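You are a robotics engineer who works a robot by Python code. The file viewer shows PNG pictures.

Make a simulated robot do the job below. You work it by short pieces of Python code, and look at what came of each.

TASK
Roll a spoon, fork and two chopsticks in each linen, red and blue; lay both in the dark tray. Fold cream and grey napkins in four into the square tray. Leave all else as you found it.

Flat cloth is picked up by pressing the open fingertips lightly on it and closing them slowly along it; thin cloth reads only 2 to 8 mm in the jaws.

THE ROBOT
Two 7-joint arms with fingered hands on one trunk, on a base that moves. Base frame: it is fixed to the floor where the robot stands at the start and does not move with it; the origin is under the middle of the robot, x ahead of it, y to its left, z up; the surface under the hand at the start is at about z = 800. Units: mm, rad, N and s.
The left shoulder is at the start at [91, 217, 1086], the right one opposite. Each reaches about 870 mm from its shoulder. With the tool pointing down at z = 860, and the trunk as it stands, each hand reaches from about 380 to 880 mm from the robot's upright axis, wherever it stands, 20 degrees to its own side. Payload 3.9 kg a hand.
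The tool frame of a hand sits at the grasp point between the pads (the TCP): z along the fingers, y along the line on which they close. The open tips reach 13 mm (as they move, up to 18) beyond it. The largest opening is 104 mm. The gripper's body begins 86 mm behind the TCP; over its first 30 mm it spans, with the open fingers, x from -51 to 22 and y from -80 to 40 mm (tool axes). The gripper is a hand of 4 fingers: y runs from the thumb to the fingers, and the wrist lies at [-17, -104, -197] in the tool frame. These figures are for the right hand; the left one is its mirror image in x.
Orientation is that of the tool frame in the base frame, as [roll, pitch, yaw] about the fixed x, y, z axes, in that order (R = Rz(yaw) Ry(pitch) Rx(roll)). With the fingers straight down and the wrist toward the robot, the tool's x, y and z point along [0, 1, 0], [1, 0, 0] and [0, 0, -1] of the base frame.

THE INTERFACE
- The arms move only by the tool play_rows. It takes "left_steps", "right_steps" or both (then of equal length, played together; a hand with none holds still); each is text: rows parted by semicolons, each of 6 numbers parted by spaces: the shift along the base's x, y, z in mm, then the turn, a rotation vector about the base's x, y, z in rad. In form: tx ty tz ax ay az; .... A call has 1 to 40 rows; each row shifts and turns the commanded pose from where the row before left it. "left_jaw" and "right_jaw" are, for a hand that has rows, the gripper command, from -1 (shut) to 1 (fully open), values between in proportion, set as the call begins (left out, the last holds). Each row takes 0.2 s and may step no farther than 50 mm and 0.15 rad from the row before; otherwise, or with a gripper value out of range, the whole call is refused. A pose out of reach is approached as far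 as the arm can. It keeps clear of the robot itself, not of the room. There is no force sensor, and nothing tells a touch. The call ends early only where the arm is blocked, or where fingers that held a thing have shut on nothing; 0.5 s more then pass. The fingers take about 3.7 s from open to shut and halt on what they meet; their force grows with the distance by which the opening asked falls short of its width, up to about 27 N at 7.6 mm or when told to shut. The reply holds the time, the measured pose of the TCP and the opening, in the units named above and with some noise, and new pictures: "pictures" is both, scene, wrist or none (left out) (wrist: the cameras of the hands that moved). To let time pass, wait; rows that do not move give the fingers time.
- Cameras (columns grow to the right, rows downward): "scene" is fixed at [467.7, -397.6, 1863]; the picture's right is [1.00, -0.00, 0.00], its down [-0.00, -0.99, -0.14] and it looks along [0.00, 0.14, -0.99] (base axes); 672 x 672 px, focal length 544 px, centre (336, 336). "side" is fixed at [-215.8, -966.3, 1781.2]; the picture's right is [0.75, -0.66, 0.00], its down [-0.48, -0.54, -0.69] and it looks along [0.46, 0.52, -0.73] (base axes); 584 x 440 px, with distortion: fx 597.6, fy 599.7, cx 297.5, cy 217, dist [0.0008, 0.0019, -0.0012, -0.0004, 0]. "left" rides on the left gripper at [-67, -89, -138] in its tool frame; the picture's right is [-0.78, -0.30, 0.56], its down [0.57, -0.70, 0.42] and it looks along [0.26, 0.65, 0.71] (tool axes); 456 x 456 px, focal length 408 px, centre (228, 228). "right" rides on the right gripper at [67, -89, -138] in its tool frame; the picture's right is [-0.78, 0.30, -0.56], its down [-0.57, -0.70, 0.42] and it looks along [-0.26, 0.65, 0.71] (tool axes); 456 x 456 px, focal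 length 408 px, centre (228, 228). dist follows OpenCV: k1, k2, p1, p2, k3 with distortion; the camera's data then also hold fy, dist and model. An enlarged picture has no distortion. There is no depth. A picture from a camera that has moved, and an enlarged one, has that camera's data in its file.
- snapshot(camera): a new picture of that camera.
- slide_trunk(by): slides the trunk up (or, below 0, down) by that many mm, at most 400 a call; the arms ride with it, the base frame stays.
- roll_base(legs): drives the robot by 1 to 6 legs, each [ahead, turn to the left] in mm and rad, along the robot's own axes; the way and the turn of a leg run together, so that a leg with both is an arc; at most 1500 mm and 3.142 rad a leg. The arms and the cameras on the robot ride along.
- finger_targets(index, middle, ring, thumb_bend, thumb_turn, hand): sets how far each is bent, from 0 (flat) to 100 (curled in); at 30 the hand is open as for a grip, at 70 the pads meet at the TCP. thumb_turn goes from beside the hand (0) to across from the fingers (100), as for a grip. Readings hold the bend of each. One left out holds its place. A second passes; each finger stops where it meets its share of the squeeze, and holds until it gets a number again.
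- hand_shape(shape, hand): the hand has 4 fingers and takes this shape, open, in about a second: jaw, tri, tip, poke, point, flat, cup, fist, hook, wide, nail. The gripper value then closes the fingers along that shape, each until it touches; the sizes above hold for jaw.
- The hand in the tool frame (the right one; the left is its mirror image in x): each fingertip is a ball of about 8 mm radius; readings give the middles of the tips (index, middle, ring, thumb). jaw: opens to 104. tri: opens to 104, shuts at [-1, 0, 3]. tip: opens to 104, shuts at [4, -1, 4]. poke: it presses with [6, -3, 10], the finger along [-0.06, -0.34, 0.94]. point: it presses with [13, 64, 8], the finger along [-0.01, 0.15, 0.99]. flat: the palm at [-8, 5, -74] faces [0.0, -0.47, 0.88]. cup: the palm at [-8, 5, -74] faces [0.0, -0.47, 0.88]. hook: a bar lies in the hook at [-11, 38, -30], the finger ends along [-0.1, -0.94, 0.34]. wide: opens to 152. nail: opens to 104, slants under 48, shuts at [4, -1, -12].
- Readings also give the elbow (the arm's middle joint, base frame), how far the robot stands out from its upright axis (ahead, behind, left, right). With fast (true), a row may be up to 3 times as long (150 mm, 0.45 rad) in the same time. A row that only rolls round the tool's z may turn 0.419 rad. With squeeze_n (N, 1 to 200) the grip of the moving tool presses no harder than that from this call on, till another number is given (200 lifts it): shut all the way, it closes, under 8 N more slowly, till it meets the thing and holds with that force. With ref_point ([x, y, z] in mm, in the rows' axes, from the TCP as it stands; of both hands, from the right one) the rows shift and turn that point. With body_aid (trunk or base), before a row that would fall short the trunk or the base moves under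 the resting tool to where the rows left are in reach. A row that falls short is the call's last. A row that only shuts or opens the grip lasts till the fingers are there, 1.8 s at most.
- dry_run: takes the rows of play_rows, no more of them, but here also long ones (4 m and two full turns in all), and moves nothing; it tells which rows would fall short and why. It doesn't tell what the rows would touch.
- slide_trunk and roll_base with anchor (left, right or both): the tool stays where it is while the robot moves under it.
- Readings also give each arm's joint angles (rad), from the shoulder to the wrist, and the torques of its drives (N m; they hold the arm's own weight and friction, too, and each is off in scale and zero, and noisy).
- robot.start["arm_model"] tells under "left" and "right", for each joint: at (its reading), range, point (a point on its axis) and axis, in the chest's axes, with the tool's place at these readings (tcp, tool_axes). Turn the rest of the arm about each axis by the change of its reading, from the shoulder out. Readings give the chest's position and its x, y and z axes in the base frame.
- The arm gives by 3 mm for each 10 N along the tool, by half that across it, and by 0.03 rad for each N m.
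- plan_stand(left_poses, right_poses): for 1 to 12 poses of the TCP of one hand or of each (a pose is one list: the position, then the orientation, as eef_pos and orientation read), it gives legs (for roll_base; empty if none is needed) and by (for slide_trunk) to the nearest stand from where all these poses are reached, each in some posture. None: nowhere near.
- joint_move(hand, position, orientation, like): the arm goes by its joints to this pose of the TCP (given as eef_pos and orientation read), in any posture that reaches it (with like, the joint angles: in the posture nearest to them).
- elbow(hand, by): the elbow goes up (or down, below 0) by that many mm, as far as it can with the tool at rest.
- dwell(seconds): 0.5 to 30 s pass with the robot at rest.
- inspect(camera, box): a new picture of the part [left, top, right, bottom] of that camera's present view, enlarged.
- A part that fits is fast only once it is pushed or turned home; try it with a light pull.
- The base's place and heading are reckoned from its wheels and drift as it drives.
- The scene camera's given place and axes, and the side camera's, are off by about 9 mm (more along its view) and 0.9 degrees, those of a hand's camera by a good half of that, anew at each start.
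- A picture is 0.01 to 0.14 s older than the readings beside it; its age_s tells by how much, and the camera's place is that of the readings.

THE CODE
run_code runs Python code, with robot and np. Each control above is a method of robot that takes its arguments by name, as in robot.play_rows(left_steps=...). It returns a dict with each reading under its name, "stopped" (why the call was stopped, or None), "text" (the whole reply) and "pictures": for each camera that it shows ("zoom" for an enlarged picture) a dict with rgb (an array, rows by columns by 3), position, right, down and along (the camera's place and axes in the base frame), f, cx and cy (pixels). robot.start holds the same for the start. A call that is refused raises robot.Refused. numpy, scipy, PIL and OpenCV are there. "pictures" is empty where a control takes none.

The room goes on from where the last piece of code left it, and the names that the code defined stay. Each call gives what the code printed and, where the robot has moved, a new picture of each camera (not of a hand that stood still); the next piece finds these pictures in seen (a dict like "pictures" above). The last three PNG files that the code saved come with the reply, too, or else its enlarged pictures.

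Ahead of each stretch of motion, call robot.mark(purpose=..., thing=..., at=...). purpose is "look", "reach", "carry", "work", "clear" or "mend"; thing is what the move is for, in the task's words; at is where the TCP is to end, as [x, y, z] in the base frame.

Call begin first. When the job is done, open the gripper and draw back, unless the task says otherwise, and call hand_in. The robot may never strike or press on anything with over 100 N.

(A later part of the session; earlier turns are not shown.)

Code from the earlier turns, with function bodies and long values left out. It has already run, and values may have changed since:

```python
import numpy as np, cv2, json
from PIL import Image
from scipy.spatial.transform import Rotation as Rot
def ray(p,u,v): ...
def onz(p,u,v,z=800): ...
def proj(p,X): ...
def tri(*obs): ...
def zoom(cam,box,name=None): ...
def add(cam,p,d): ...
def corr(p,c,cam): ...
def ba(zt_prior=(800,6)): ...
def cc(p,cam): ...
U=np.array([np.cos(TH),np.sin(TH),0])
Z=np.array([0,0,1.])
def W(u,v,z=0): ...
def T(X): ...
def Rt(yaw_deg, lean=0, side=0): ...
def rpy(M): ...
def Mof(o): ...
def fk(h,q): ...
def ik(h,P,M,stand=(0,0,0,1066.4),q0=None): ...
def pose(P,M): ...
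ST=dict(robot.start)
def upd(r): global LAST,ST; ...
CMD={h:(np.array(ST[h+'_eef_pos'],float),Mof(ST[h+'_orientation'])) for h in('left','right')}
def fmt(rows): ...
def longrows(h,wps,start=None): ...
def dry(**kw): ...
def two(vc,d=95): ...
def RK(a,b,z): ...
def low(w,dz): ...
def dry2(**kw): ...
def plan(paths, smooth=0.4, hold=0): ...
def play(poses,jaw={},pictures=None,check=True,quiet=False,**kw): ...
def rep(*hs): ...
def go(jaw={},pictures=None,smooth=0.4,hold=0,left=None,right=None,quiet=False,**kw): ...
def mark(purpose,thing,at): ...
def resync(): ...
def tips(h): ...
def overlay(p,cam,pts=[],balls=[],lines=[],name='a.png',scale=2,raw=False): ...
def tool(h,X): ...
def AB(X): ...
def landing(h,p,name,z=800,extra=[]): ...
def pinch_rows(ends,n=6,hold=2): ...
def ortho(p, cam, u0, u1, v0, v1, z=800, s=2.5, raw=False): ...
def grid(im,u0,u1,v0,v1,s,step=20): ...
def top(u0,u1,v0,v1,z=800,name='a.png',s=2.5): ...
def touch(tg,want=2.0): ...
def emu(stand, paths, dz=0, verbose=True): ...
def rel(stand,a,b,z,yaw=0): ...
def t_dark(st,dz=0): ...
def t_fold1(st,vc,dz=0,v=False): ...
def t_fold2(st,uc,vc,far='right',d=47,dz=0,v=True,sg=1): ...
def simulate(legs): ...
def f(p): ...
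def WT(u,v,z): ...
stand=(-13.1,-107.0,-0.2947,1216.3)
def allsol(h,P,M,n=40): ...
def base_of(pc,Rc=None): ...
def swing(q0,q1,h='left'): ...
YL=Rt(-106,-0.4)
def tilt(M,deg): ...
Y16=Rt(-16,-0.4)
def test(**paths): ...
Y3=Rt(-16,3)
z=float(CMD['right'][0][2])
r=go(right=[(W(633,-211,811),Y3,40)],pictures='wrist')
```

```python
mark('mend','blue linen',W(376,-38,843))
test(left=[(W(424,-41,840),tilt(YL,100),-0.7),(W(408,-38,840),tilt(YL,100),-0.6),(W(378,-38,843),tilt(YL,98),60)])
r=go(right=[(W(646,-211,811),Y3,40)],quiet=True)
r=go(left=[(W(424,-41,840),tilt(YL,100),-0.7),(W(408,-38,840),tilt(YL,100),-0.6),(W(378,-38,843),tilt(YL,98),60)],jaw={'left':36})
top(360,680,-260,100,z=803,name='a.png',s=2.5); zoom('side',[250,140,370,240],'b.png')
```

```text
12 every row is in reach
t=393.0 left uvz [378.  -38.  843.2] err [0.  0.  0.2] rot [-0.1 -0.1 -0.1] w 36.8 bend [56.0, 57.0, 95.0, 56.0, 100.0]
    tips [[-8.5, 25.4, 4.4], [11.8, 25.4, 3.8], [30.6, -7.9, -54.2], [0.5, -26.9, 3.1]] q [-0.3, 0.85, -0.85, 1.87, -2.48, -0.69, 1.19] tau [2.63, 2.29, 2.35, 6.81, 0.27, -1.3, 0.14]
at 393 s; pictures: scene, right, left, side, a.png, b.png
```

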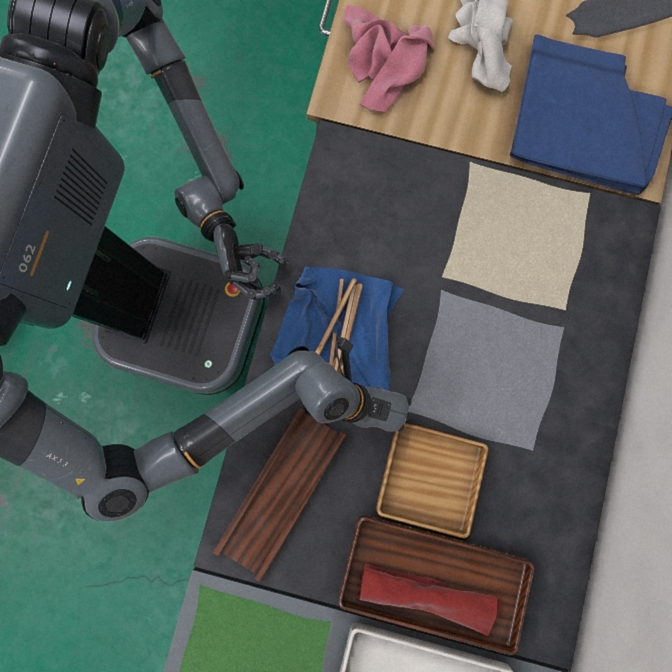

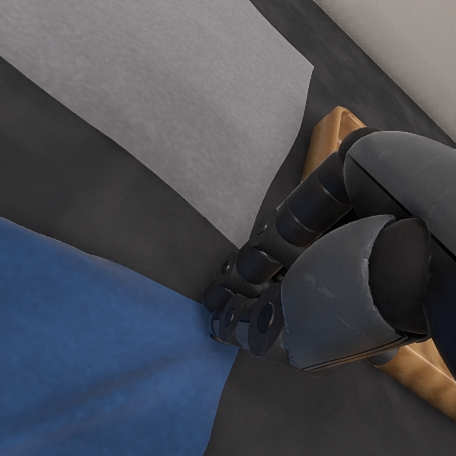

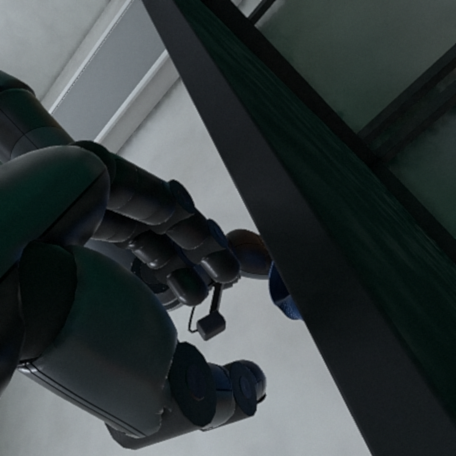

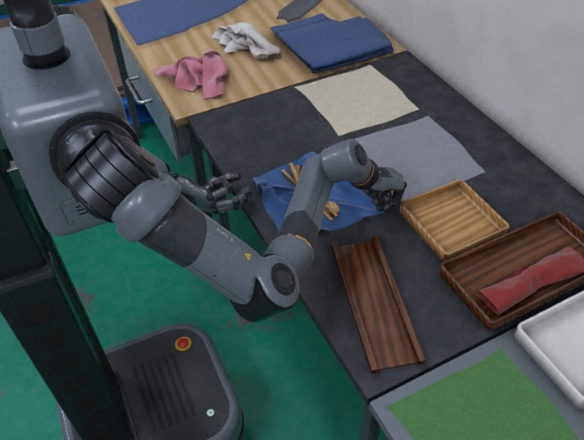

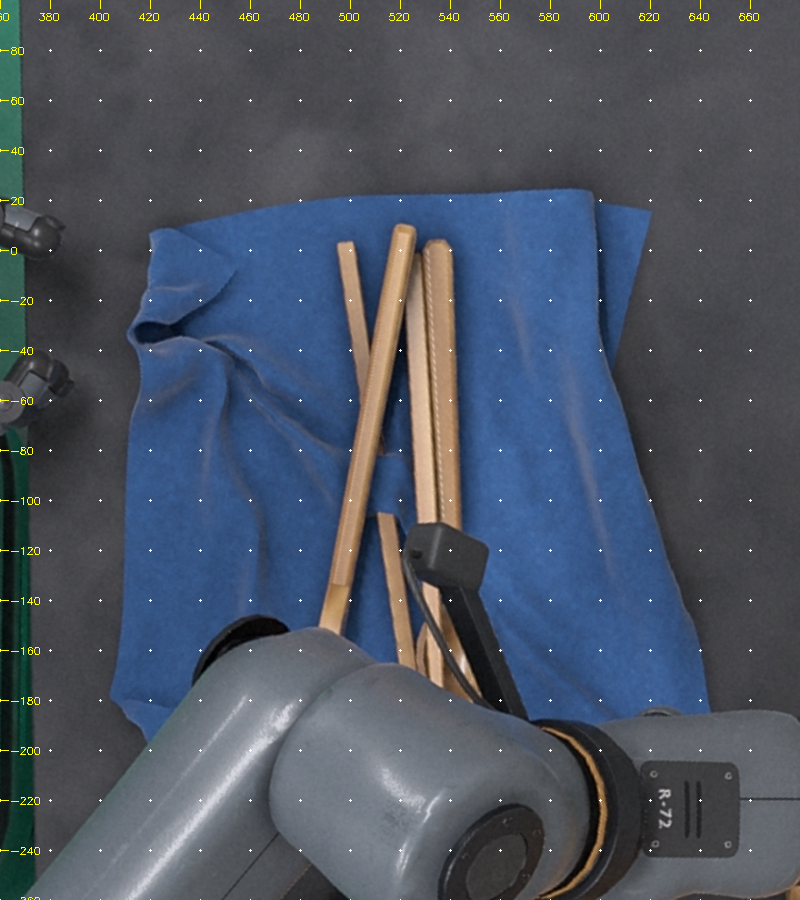

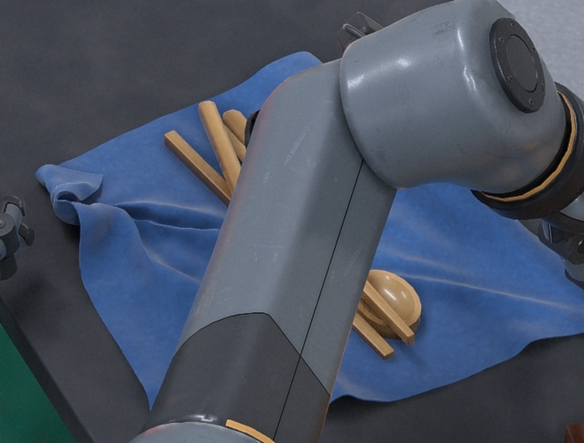

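```python
def swing2(q0,q1,h='left'):
    out=[]; sx=-1 if h=='left' else 1
    for s in np.linspace(0,1,11):
        p,Rm,pts=fk(h,(1-s)*np.array(q0)+s*np.array(q1)); out.append(np.r_[T(base_of(p)),T(base_of(p+Rm@[67*sx,-89,-138]))])
    return np.round(np.array(out)).astype(int).tolist()
qs,e=ik('left',W(400,-20,900),tilt(YL,80),stand,ST['left_joint angles']); print(qs,e)
for like in ([0.5,0.5,-0.8,1.9,0.2,-1.2,1.0],[1.0,0.9,-1.4,1.9,0.6,-1.0,1.6],[1.4,0.9,-2.0,1.9,0.6,-0.6,2.0],[0.8,0.9,-1.0,1.9,-2.5,1.1,-2.1]):
    q1,e=ik('left',W(500,0,900),Y16,stand,like); print(np.round(q1,2),e); print(swing2(qs,q1))
test(left=[(W(395,-30,880),tilt(YL,85),150),(W(470,0,915),tilt(Rt(-80),30),200),(W(500,0,900),Y16,200)])
test(left=[(W(395,-30,880),tilt(YL,85),150),(W(470,0,915),tilt(Rt(-16),60),200),(W(500,0,900),Y16,200)])
```

```text
[-0.5  0.9 -0.6  2.2 -2.1 -0.2  1.1] 0.00750414860609144
[ 0.3  0.7 -0.8  2.3  0.2 -1.5  1.1] 0.004693075062449627
[[400, -20, 900, 252, 68, 858], [435, -13, 942, 278, 45, 883], [466, 3, 974, 302, 27, 910], [494, 22, 993, 326, 13, 936], [517, 40, 999, 348, 2, 961], [535, 53, 993, 368, -7, 982], [546, 58, 979, 385, -15, 999], [548, 53, 958, 399, -25, 1013], [542, 41, 936, 408, -37, 1023], [526, 22, 915, 413, -51, 1031], [500, 0, 900, 412, -67, 1039]]
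[ 0.9  1.2 -1.5  2.3  0.4 -1.3  1.6] 0.0008243192268218439
[[400, -20, 900, 252, 68, 858], [425, -35, 938, 270, 33, 885], [448, -45, 965, 286, 5, 915], [470, -50, 982, 300, -17, 944], [490, -54, 988, 314, -34, 972], [506, -56, 984, 329, -47, 996], [518, -56, 972, 346, -57, 1015], [523, -52, 954, 363, -65, 1028], [522, -42, 934, 380, -69, 1036], [515, -24, 915, 397, -70, 1039], [500, 0, 900, 412, -67, 1039]]
[ 1.6  1.2 -2.1  2.3  0.4 -1.1  2. ] 0.0009578692552831756
[[400, -20, 900, 252, 68, 858], [417, -60, 938, 266, 17, 887], [428, -93, 965, 272, -23, 920], [436, -119, 980, 274, -52, 952], [443, -138, 983, 278, -72, 980], [449, -149, 974, 285, -85, 1003], [456, -148, 957, 299, -94, 1019], [466, -133, 936, 319, -98, 1029], [478, -103, 916, 345, -97, 1034], [490, -57, 903, 377, -87, 1036], [500, 0, 900, 412, -67, 1039]]
[ 0.8  1.1 -0.9  2.1 -2.5  1.3 -1.9] 0.0005610329647503223
[[400, -20, 900, 252, 68, 858], [410, -46, 906, 291, 81, 874], [417, -71, 910, 332, 84, 901], [421, -92, 911, 369, 75, 937], [423, -107, 907, 397, 54, 975], [426, -115, 900, 415, 24, 1009], [431, -112, 890, 421, -9, 1034], [441, -98, 881, 420, -40, 1047], [456, -74, 877, 416, -62, 1050], [477, -40, 882, 412, -71, 1045], [500, 0, 900, 412, -67, 1039]]
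20 every row is in reach
23 every row is in reach
at 393 s; pictures: scene, side
```

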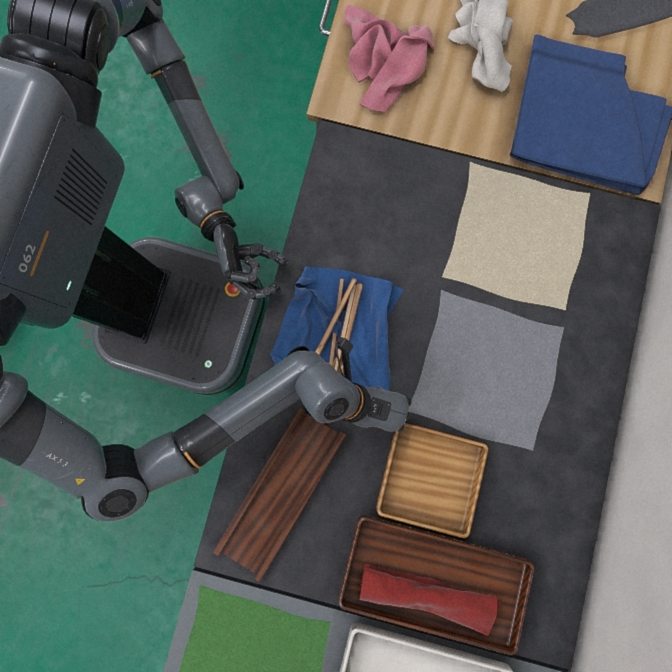

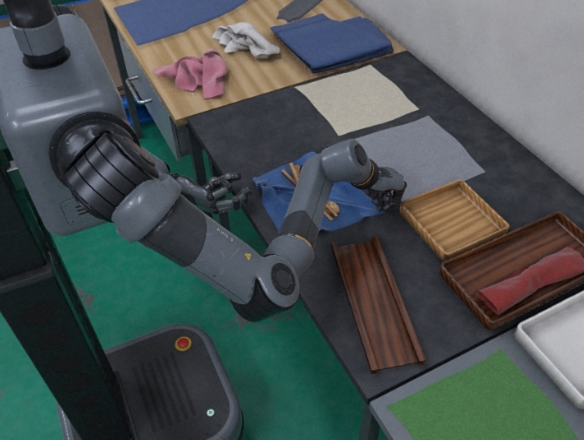

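```python
YA=Rt(74,28)
mark('mend','fork',W(497,-212,838))
r=go(left=[(W(379,-38,850),tilt(YL,97),100),(W(386,-32,865),tilt(YL,92),100),(W(396,-25,885),tilt(YL,85),100)],
     right=[(W(645,-212,832),Y3,100),(W(570,-222,870),Rt(30,14),200),(W(497,-214,840),YA,150)],jaw={'left':22})
YF=Rt(-25,0)
q1,e=ik('left',W(503,-60,875),YF,stand,[0.3,0.7,-0.8,2.3,0.2,-1.5,1.1]); print(q1,e); print(swing2(ST['left_joint angles'],q1))
top(380,680,-260,100,z=803,name='a.png',s=2.5)
```

```text
t=396.8 left uvz [396.2 -25.6 885.4] err [ 0.2 -0.6  0.4] rot [ 0.2 -0.1 -0.3] w 20.8 bend [61.0, 62.0, 95.0, 62.0, 100.0]
    tips [[-7.6, 19.7, 4.0], [11.3, 18.5, 4.4], [30.6, -7.9, -54.2], [0.1, -20.7, 2.7]] q [-0.39, 0.96, -0.69, 2.14, -2.2, -0.36, 1.13] tau [1.91, 3.32, 3.31, 7.58, 0.42, -1.18, 0.06]
t=396.8 right uvz [ 496.9 -215.1  840.7] err [-0.1 -1.1  0.7] rot [ 0.2 -0.2 -0.2] w 0.0 bend [70.0, 71.0, 99.0, 70.0, 100.0]
    tips [[7.1, 6.2, 4.1], [-11.4, 4.1, 2.6], [-30.7, -6.0, -59.8], [-1.6, -5.0, 1.8]] q [0.52, 1.02, -0.8, 1.72, 2.24, -0.91, -1.44] tau [13.08, 7.13, 7.71, 3.24, 0.45, 0.03, 0.16]
[ 0.4  0.6 -0.9  2.1  0.1 -1.4  1. ] 0.0002897078881777051
[[395, -25, 887, 251, 64, 832], [431, -19, 923, 277, 39, 855], [464, -7, 949, 302, 18, 880], [493, 7, 965, 326, 0, 905], [518, 19, 968, 348, -15, 928], [536, 25, 962, 368, -29, 948], [548, 23, 947, 384, -42, 965], [552, 12, 928, 397, -57, 980], [546, -8, 907, 405, -74, 992], [529, -33, 889, 408, -93, 1003], [503, -60, 875, 405, -112, 1013]]
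at 397 s; pictures: scene, right, left, side, a.png
```

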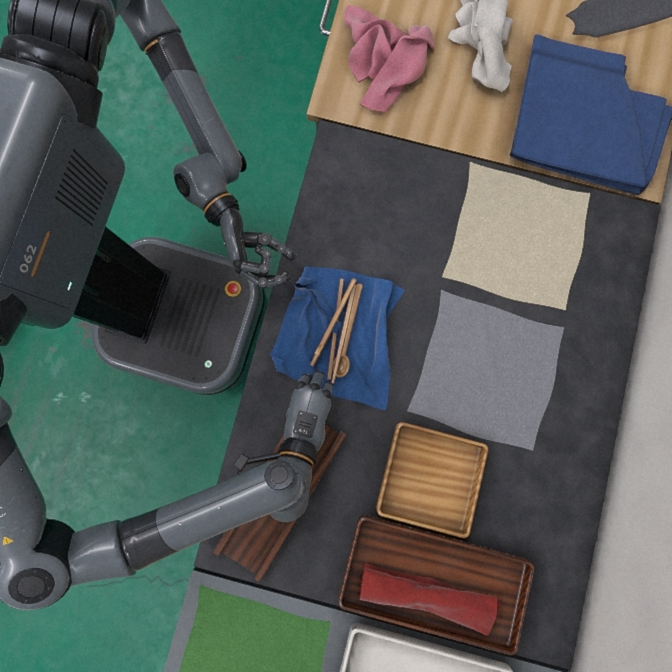

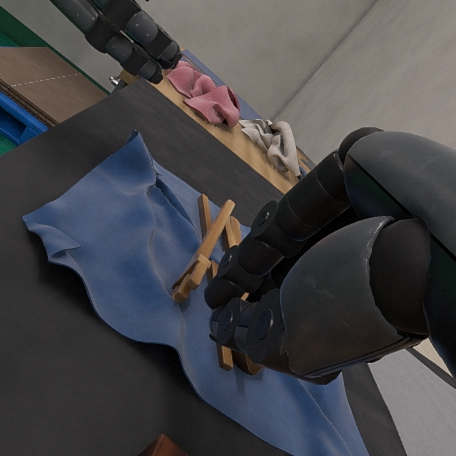

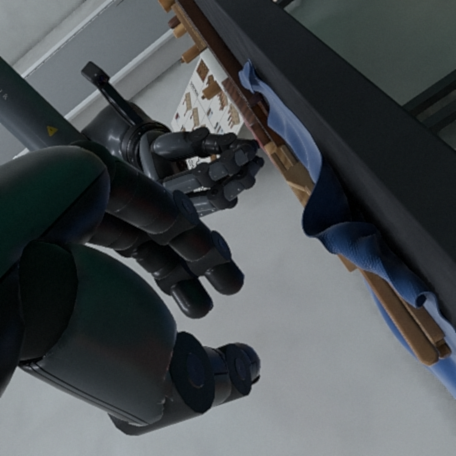

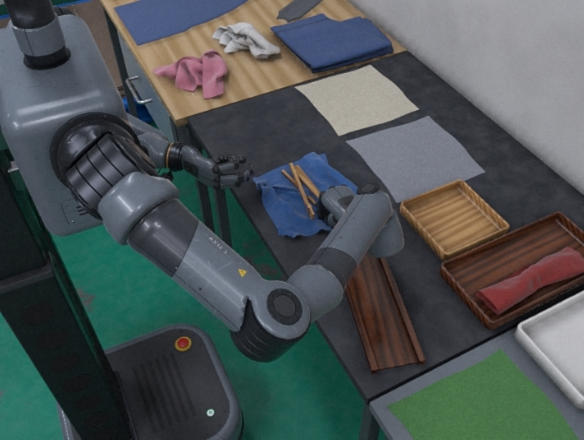

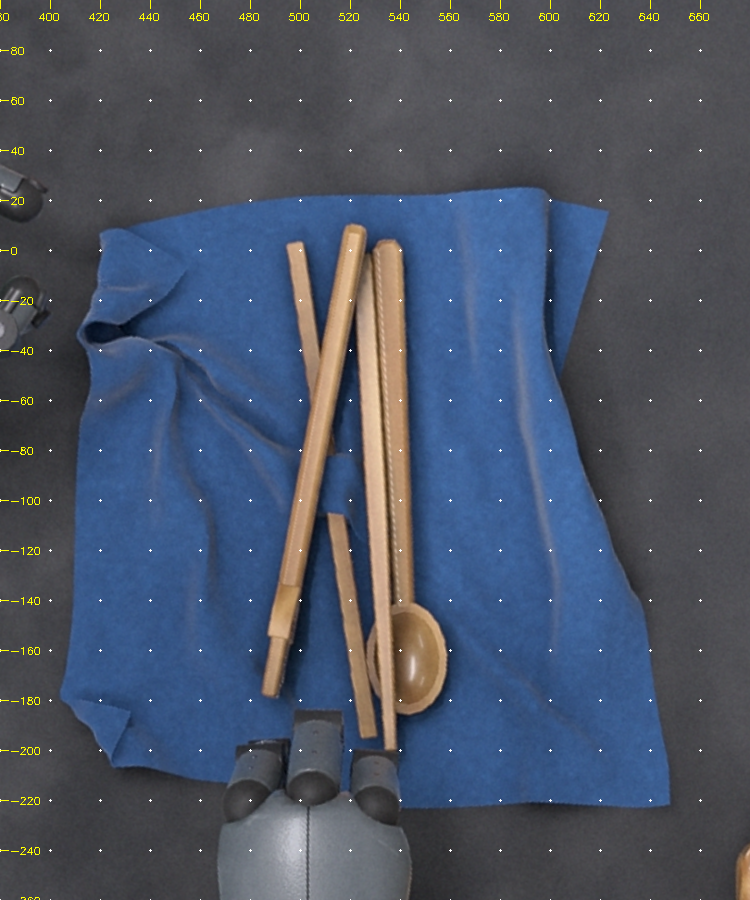

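```python
mark('mend','fork',W(503,-60,875))
r=upd(robot.joint_move(hand='left',position=W(503,-60,875).tolist(),orientation=Rot.from_matrix(YF).as_euler('xyz').tolist(),like=q1.tolist()))
CMD['left']=(W(503,-60,875),YF); rep('left'); print(r['stopped'])
pR=zoom('right',[140,180,280,380],'a.png')
pL=robot.snapshot(camera='left')['pictures']['left']
```

```text
t=400.0 left uvz [503.2 -60.5 875. ] err [ 0.2 -0.5  0. ] rot [-0.1 -0.1  0.2] w 20.8 bend [61.0, 62.0, 95.0, 62.0, 100.0]
    tips [[-7.6, 19.7, 4.0], [11.3, 18.5, 4.4], [30.6, -7.9, -54.2], [0.1, -20.7, 2.7]] q [0.35, 0.62, -0.92, 2.15, 0.12, -1.44, 1.02] tau [10.58, 0.56, 6.33, 6.71, -1.41, 0.33, 0.07]
None
at 400 s; pictures: scene, left, side, a.png
```

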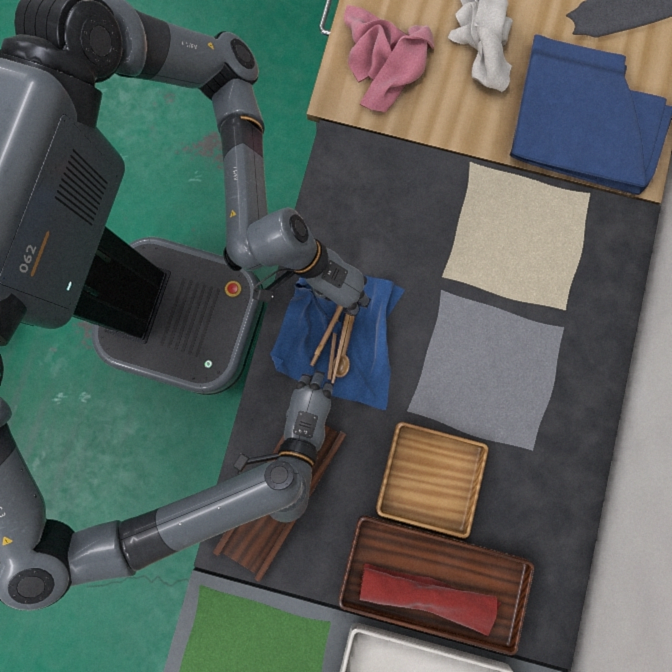

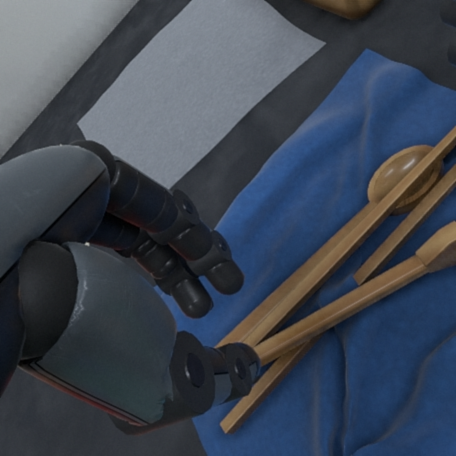

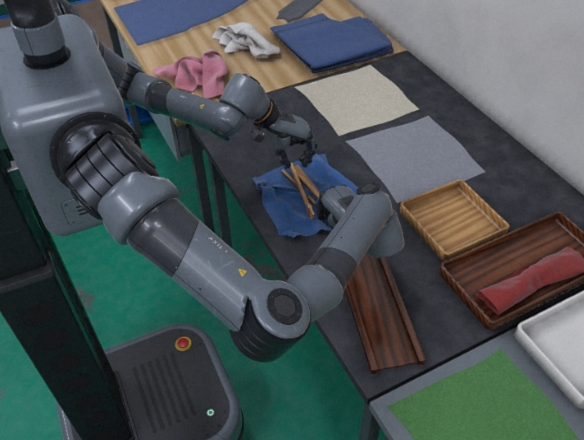

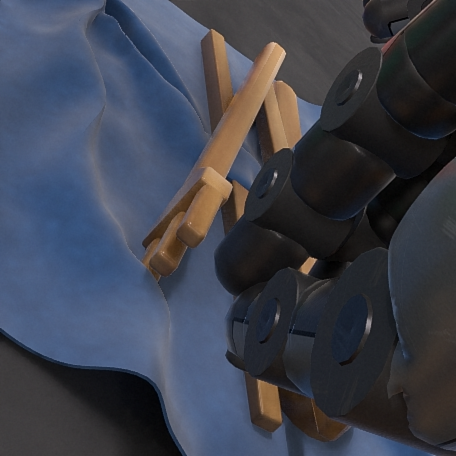

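```python
pL=zoom('left',[216,130,456,440])
im1,_,_=ortho(pL,'left',470,570,-170,10,808,5); im2,_,_=ortho(pL,'left',470,570,-170,10,816,5)
im3,_,_=top(470,570,-170,10,z=814,name='c.png',s=5)
Image.fromarray(np.hstack([grid(i,470,570,-170,10,5) for i in (im1,im2,im3)])).save('c.png')
Image.fromarray(pL['rgb']).resize((912,912),Image.LANCZOS).save('b.png')
pR2=zoom('right',[160,220,280,380]); im,_,_=ortho(pR2,'right',450,560,-240,-150,803,6); Image.fromarray(grid(im,450,560,-240,-150,6)).save('a.png')
```

```text
at 400 s; pictures: c.png, b.png, a.png
```

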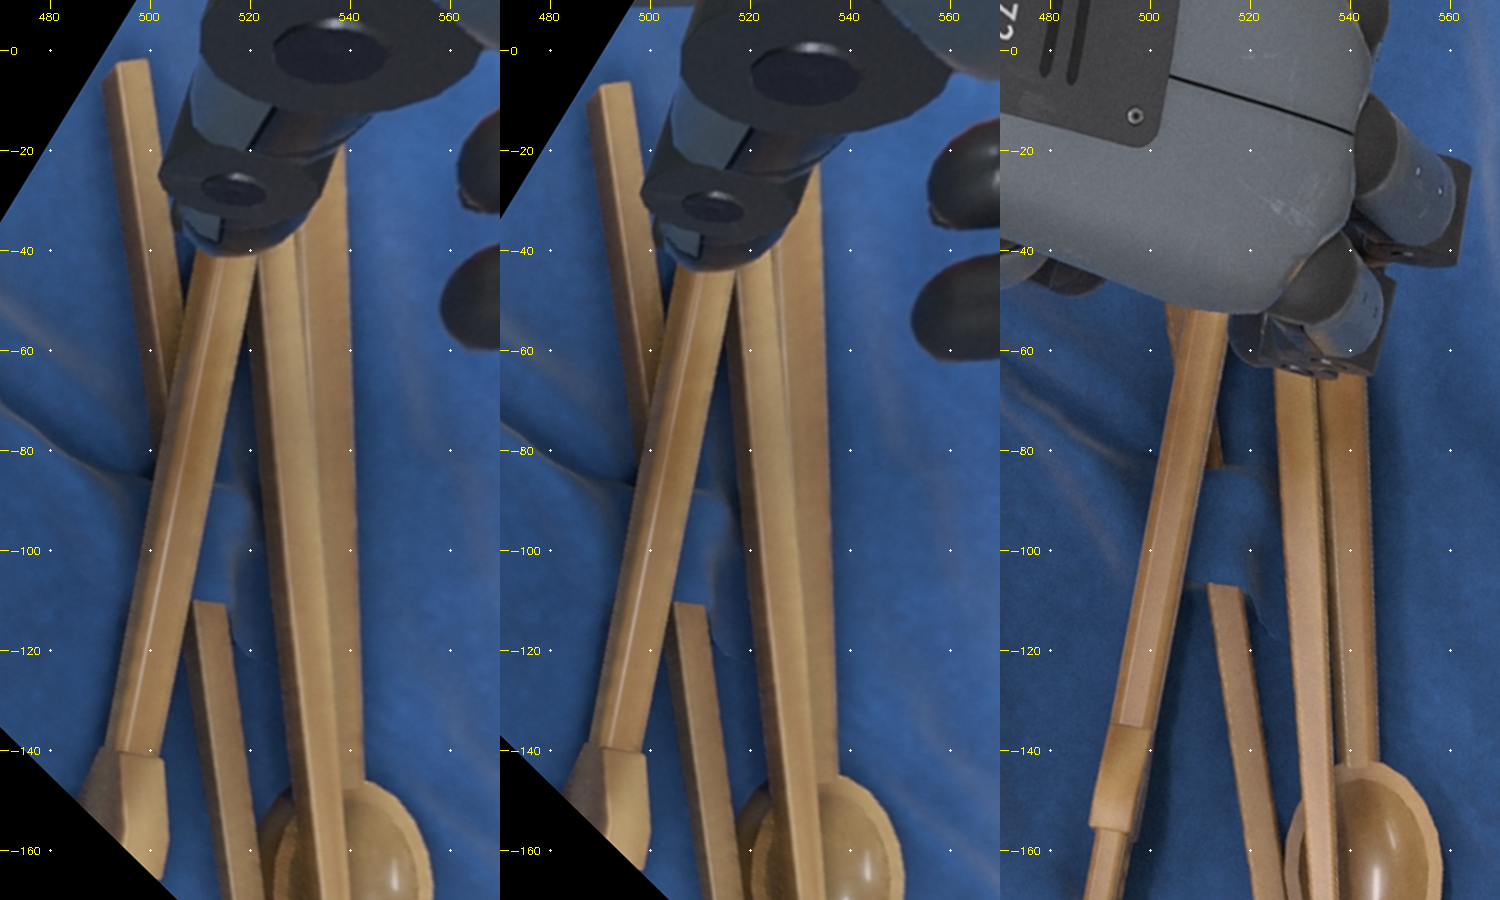

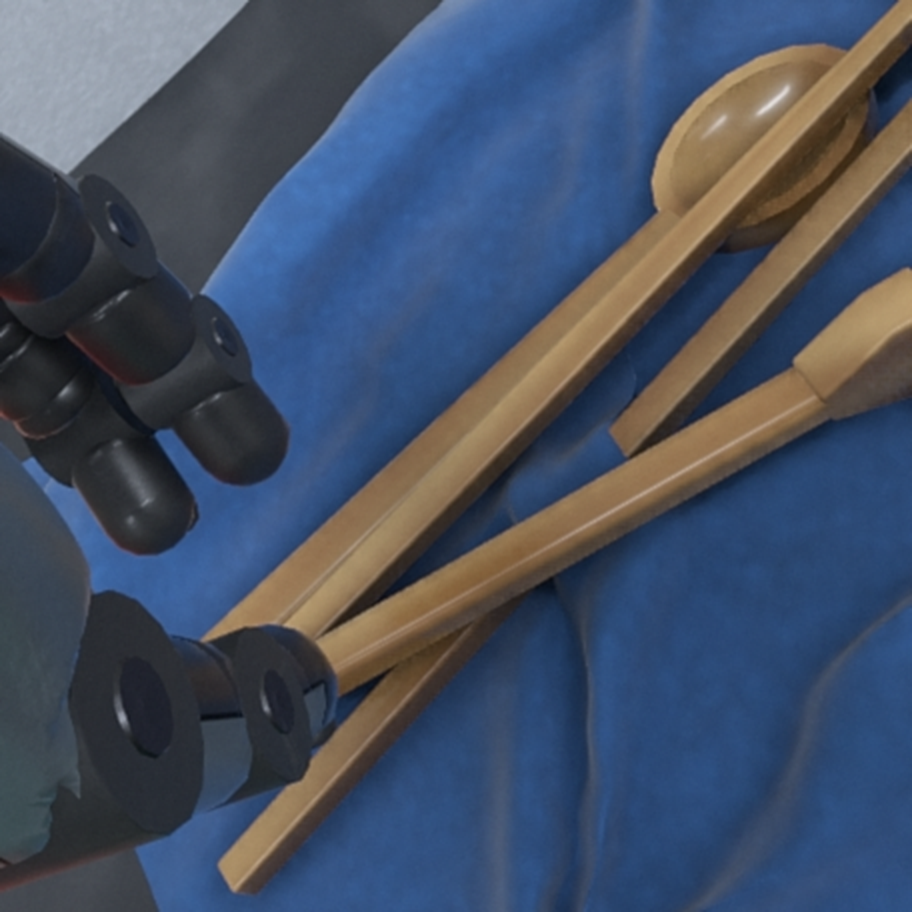

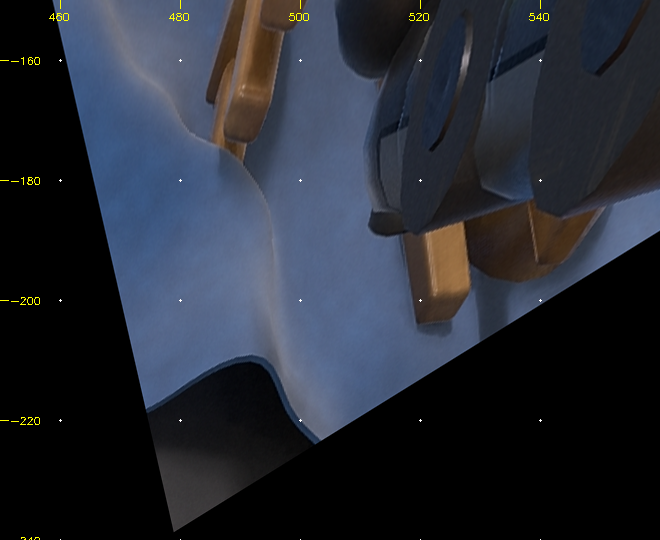

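```python
YF=Rt(-26,0); ax=np.array(W(np.sin(np.radians(10)),np.cos(np.radians(10)),0))
mark('mend','fork',W(496,-120,820))
r=go(left=[(W(497,-112,845),YF,150),(W(496,-120,832),YF,80),(W(496,-120,820),YF,40)],right=[(W(497,-207,828),YA,100),(W(497,-205,820),YA,60),(W(497,-205,812.5),YA,30)],pictures='wrist')
r=play(pinch_rows({'left':[0,0,0]},n=3,hold=2),jaw={'left':0},squeeze_n=8,check=False,pictures='wrist')
```

```text
t=401.9 left uvz [ 496.1 -120.6  821.4] err [ 0.1 -0.6  1.4] rot [-0.2 -0.3  0.2] w 21.6 bend [61.0, 62.0, 95.0, 62.0, 100.0]
    tips [[-7.6, 19.7, 4.0], [11.4, 18.2, 3.2], [30.6, -7.9, -54.2], [0.1, -20.7, 2.7]] q [0.38, 0.46, -1.06, 1.94, -0.02, -1.36, 1.09] tau [9.22, -0.82, 4.8, 6.62, -1.11, 0.18, 0.03]
t=401.9 right uvz [ 496.7 -205.1  813.1] err [-0.3 -0.1  0.6] rot [ 0.1 -0.1 -0.1] w 0.0 bend [70.0, 71.0, 100.0, 70.0, 100.0]
    tips [[7.0, 2.9, 4.2], [-11.0, 2.3, 3.2], [-30.1, -6.0, -62.5], [-0.9, -3.3, 2.5]] q [0.52, 0.96, -0.84, 1.65, 2.22, -0.9, -1.48] tau [12.64, 6.78, 7.76, 3.88, 0.5, 0.07, 0.17]
t=404.4 left uvz [ 496.3 -120.4  821. ] err [ 0.3 -0.4  1. ] rot [-0.1 -0.2  0.2] w 6.4 bend [69.0, 69.0, 100.0, 67.0, 100.0]
    tips [[-8.0, 10.2, 4.5], [11.1, 10.0, 2.3], [30.2, -6.3, -62.6], [0.0, -11.2, 2.0]] q [0.38, 0.46, -1.06, 1.94, -0.02, -1.36, 1.09] tau [9.26, -1.41, 4.46, 6.32, -0.96, 0.05, 0.02]
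at 405 s; pictures: scene, right, left, side
```

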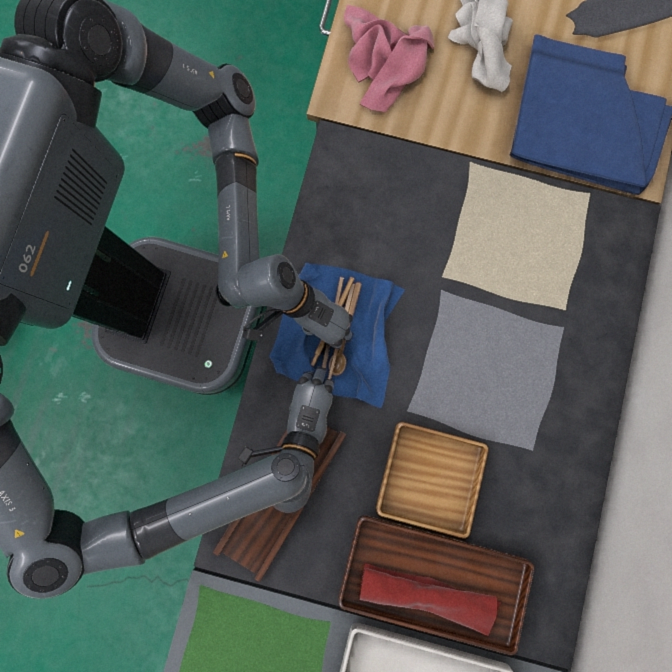

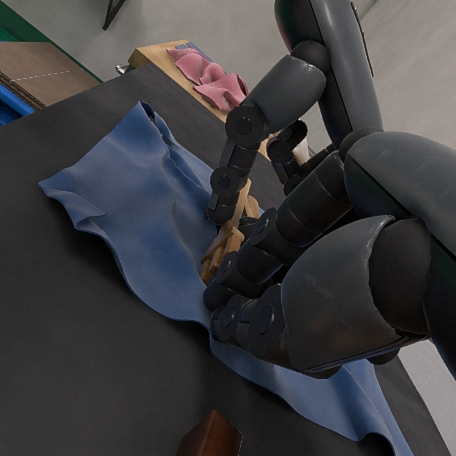

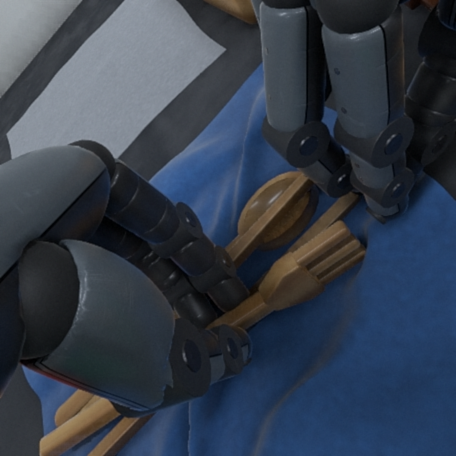

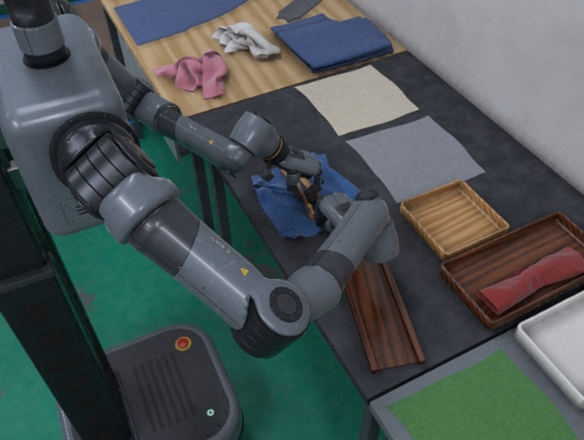

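```python
P=CMD['left'][0]
mark('mend','fork',P+ax*18+Z*25)
r=go(left=[(P+Z*1.5,YF,20),(P+ax*17+Z*4,YF,35),(P+ax*19+Z*24,YF,50)],right=[(W(497,-205,811),YA,20)]*3,pictures='wrist')
top(400,660,-240,60,z=806,name='a.png',s=3)
```

```text
t=406.2 left uvz [ 500.2 -101.6  843.9] err [ 0.9 -0.3 -0.1] rot [-0.1 -0.1  0.2] w 6.4 bend [69.0, 69.0, 100.0, 67.0, 100.0]
    tips [[-8.0, 10.2, 4.5], [11.1, 10.0, 2.3], [29.5, -4.7, -64.0], [0.0, -11.2, 2.0]] q [0.38, 0.52, -1.01, 2.02, 0.04, -1.4, 1.07] tau [11.26, -1.06, 6.02, 6.94, -1.45, 0.21, 0.0]
t=406.2 right uvz [ 496.9 -205.6  812.7] err [-0.1 -0.6  1.7] rot [ 0.1 -0.1 -0.1] w 0.0 bend [70.0, 71.0, 100.0, 70.0, 100.0]
    tips [[7.0, 2.9, 4.2], [-11.0, 2.3, 3.2], [-30.1, -4.5, -63.6], [-1.5, -4.2, 1.7]] q [0.52, 0.96, -0.84, 1.65, 2.22, -0.9, -1.48] tau [11.36, 6.91, 6.97, 2.54, 0.15, -0.05, 0.0]
at 407 s; pictures: scene, left, side, a.png
```

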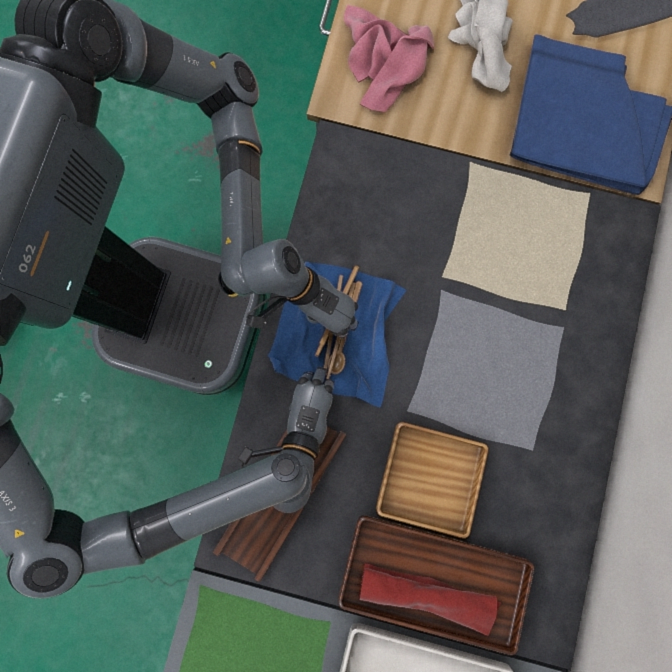

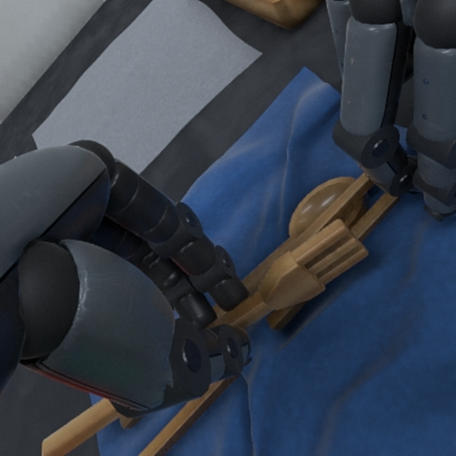

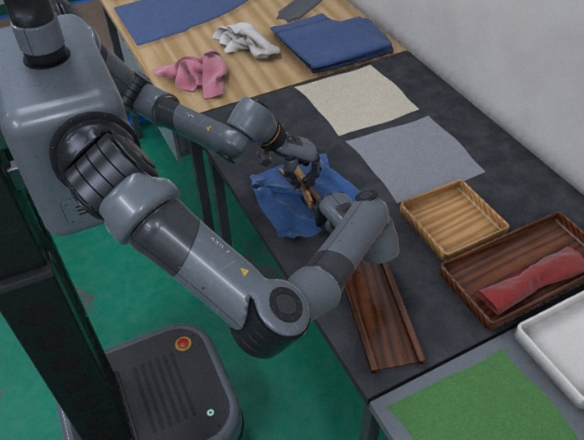

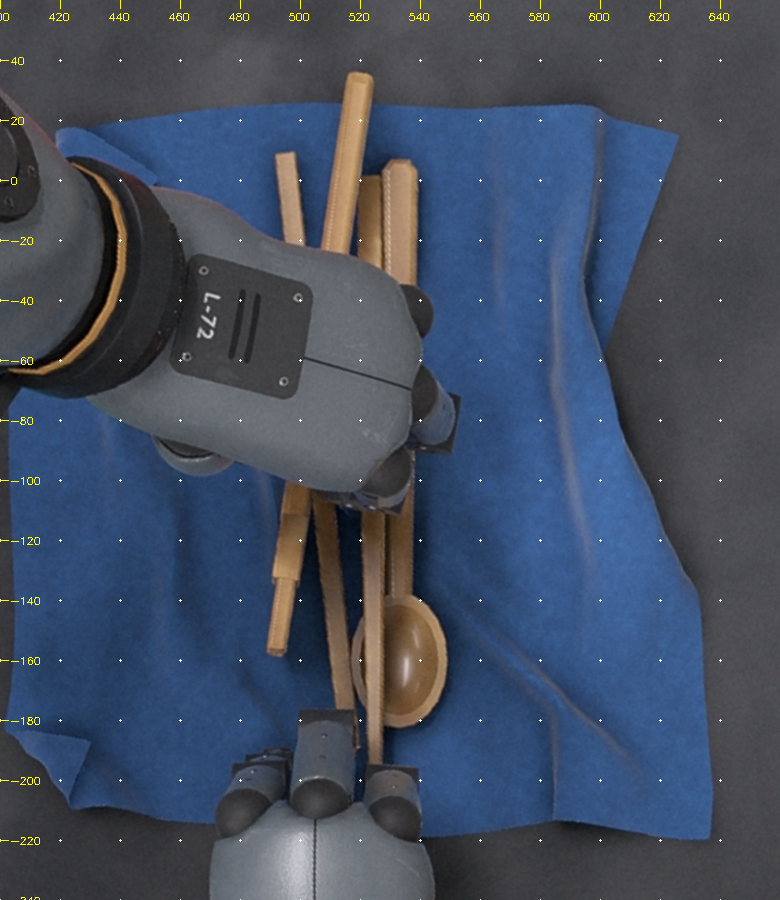

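```python
YP=Rot.from_rotvec(U*np.radians(-5)).as_matrix()@Rt(-16,-42)
mark('mend','fork',W(541,-127,829))
r=go(left=[(W(528,-116,850),Rt(-19,-28),120),(W(541,-127,842),YP,100),(W(541,-127,830),YP,40)],pictures='wrist')
top(460,620,-240,60,z=815,name='a.png',s=3)
```

```text
t=409.5 left uvz [ 540.9 -127.5  830.3] err [-0.1 -0.5  0.3] rot [ 0.   0.2 -0.3] w 6.0 bend [68.0, 69.0, 100.0, 67.0, 100.0]
    tips [[-8.0, 10.2, 4.5], [11.1, 10.0, 2.3], [29.5, -4.7, -64.0], [0.0, -11.2, 2.0]] q [0.77, 0.22, -0.77, 1.34, 0.83, -1.7, 0.91] tau [16.52, 0.07, 5.73, 5.76, -0.94, 0.07, -0.06]
at 410 s; pictures: scene, left, side, a.png
```

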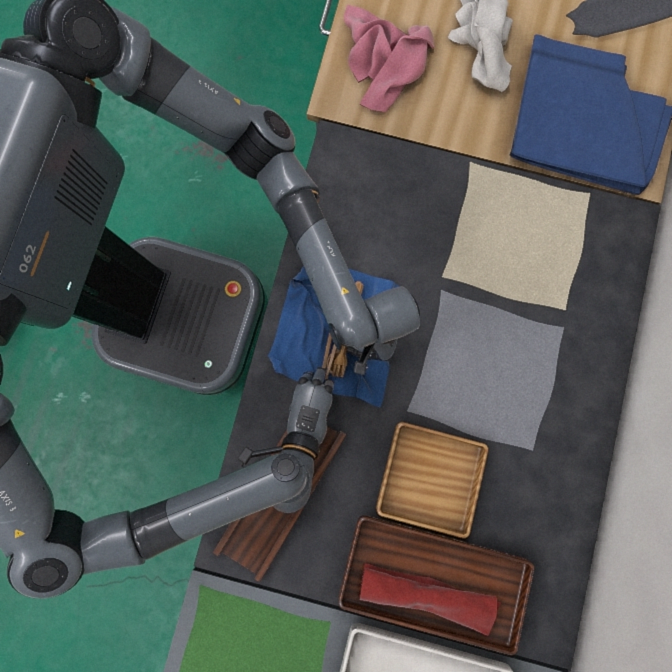

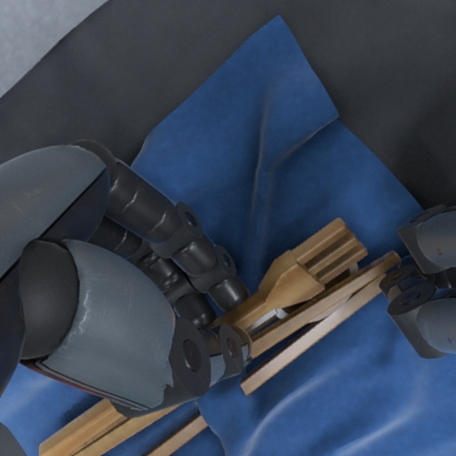

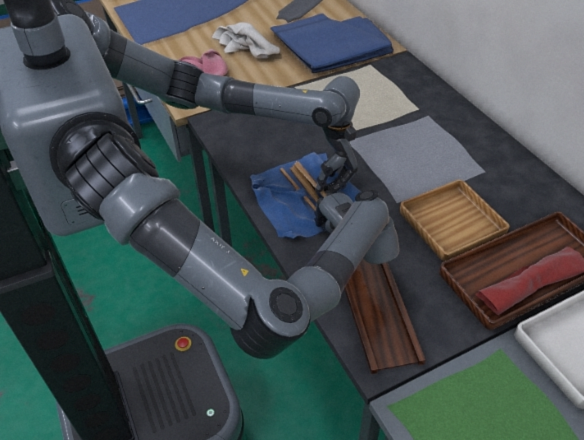

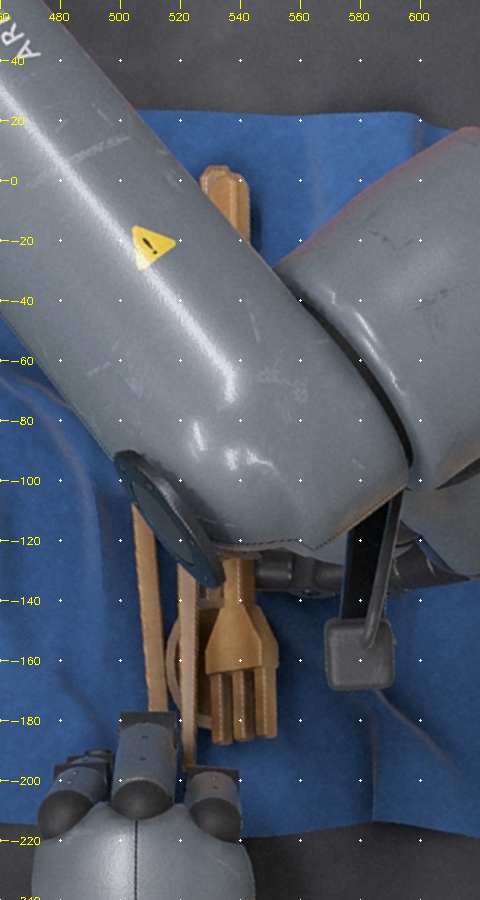

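```python
mark('mend','fork',W(539,-127,827))
r=go(left=[(W(539,-127,827),YP,25)],quiet=True)
r=go(left=[(W(540,-127,827),YP,-0.5),(W(548,-126,836),YP,40)],jaw={'left':18},quiet=True)
YC=Rt(-16+7,0)
mark('mend','chopstick',W(498,-40,850))
r=go(left=[(W(545,-110,860),Rt(-15,-34),150),(W(498,-45,850),YC,150)],pictures='wrist')
top(440,620,-240,60,z=808,name='a.png',s=3)
pL=zoom('left',[216,130,456,456]); im1,_,_=ortho(pL,'left',460,560,-150,20,808,5); Image.fromarray(grid(im1,460,560,-150,20,5)).save('b.png')
```

```text
t=416.4 left uvz [498.  -45.5 850.2] err [ 0.  -0.5  0.2] rot [-0.  0.  0.] w 18.4 bend [63.0, 63.0, 95.0, 62.0, 100.0]
    tips [[-8.3, 16.9, 4.0], [11.4, 16.1, 3.6], [30.3, -6.5, -54.4], [0.0, -17.8, 3.7]] q [0.36, 0.62, -1.0, 2.1, 0.01, -1.54, 1.32] tau [10.79, -0.28, 6.37, 7.23, -1.54, 0.06, -0.06]
at 417 s; pictures: scene, left, side, a.png, b.png
```

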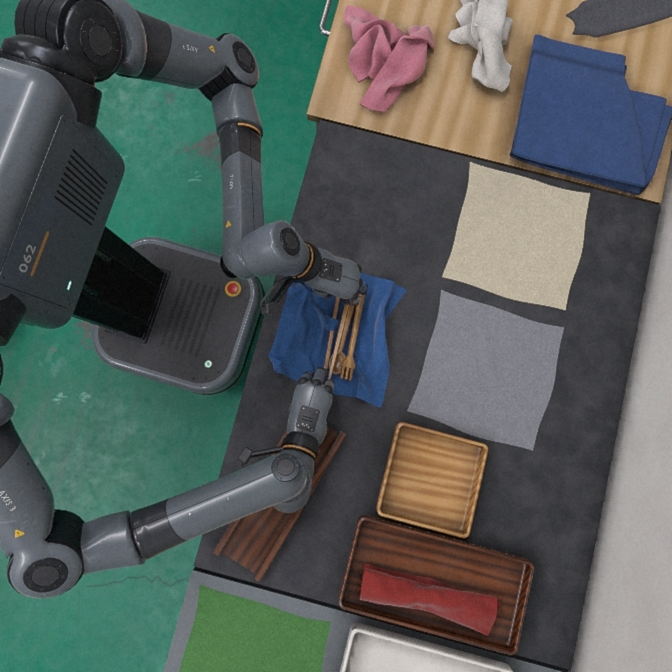

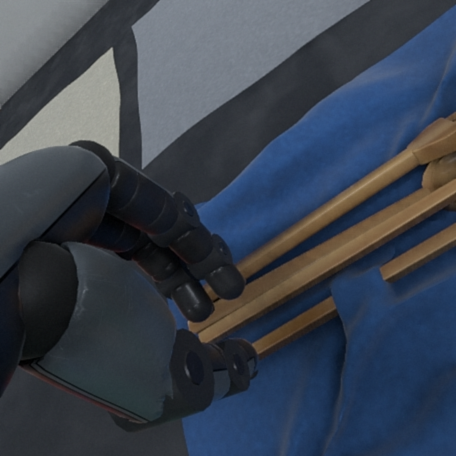

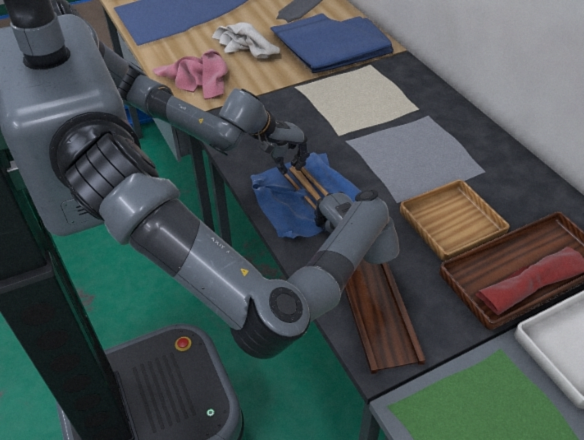

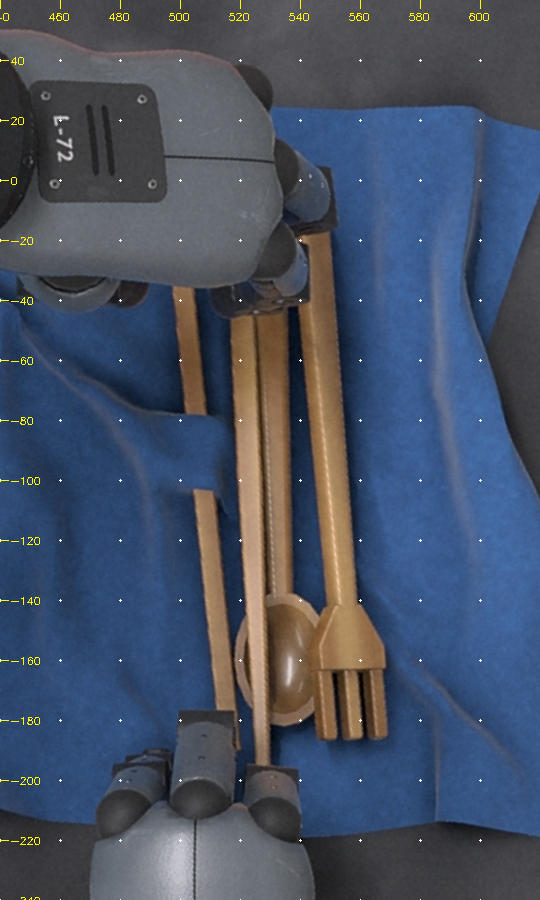

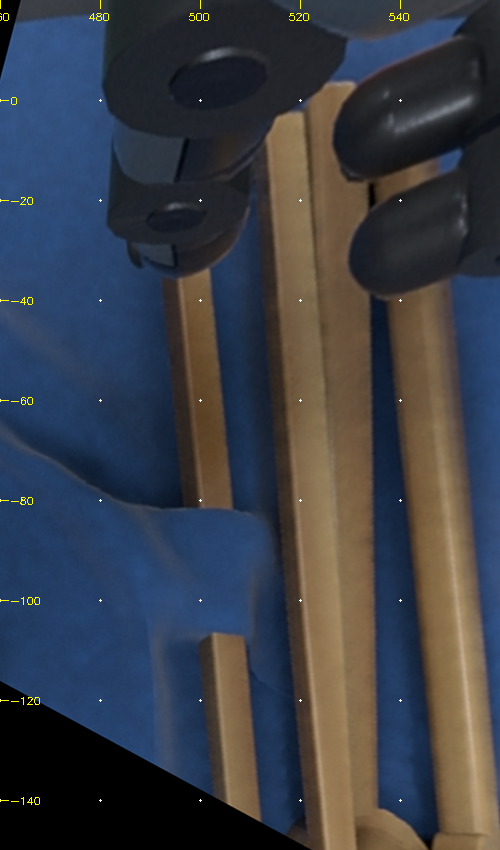

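```python
YC=Rt(-11.5,-0.4)
mark('mend','chopstick',W(492,-36,814))
r=go(left=[(W(491.5,-37,828),YC,100),(W(491,-36,821),YC,35),(W(488,-36,814.5),YC,20)],jaw={'left':16},pictures='wrist')
zoom('left',[130,230,356,456],'a.png')
```

```text
t=419.8 left uvz [488.3 -36.2 814.8] err [ 0.3 -0.2  0.3] rot [ 0.  -0.3 -0.1] w 15.2 bend [64.0, 64.0, 95.0, 65.0, 100.0]
    tips [[-8.1, 14.7, 4.2], [11.4, 16.1, 3.6], [30.3, -6.5, -54.4], [-0.1, -17.0, 3.2]] q [0.3, 0.66, -1.03, 2.07, -0.04, -1.42, 1.31] tau [9.38, 0.66, 5.91, 6.92, -1.65, 0.2, 0.07]
at 420 s; pictures: scene, left, side, a.png
```

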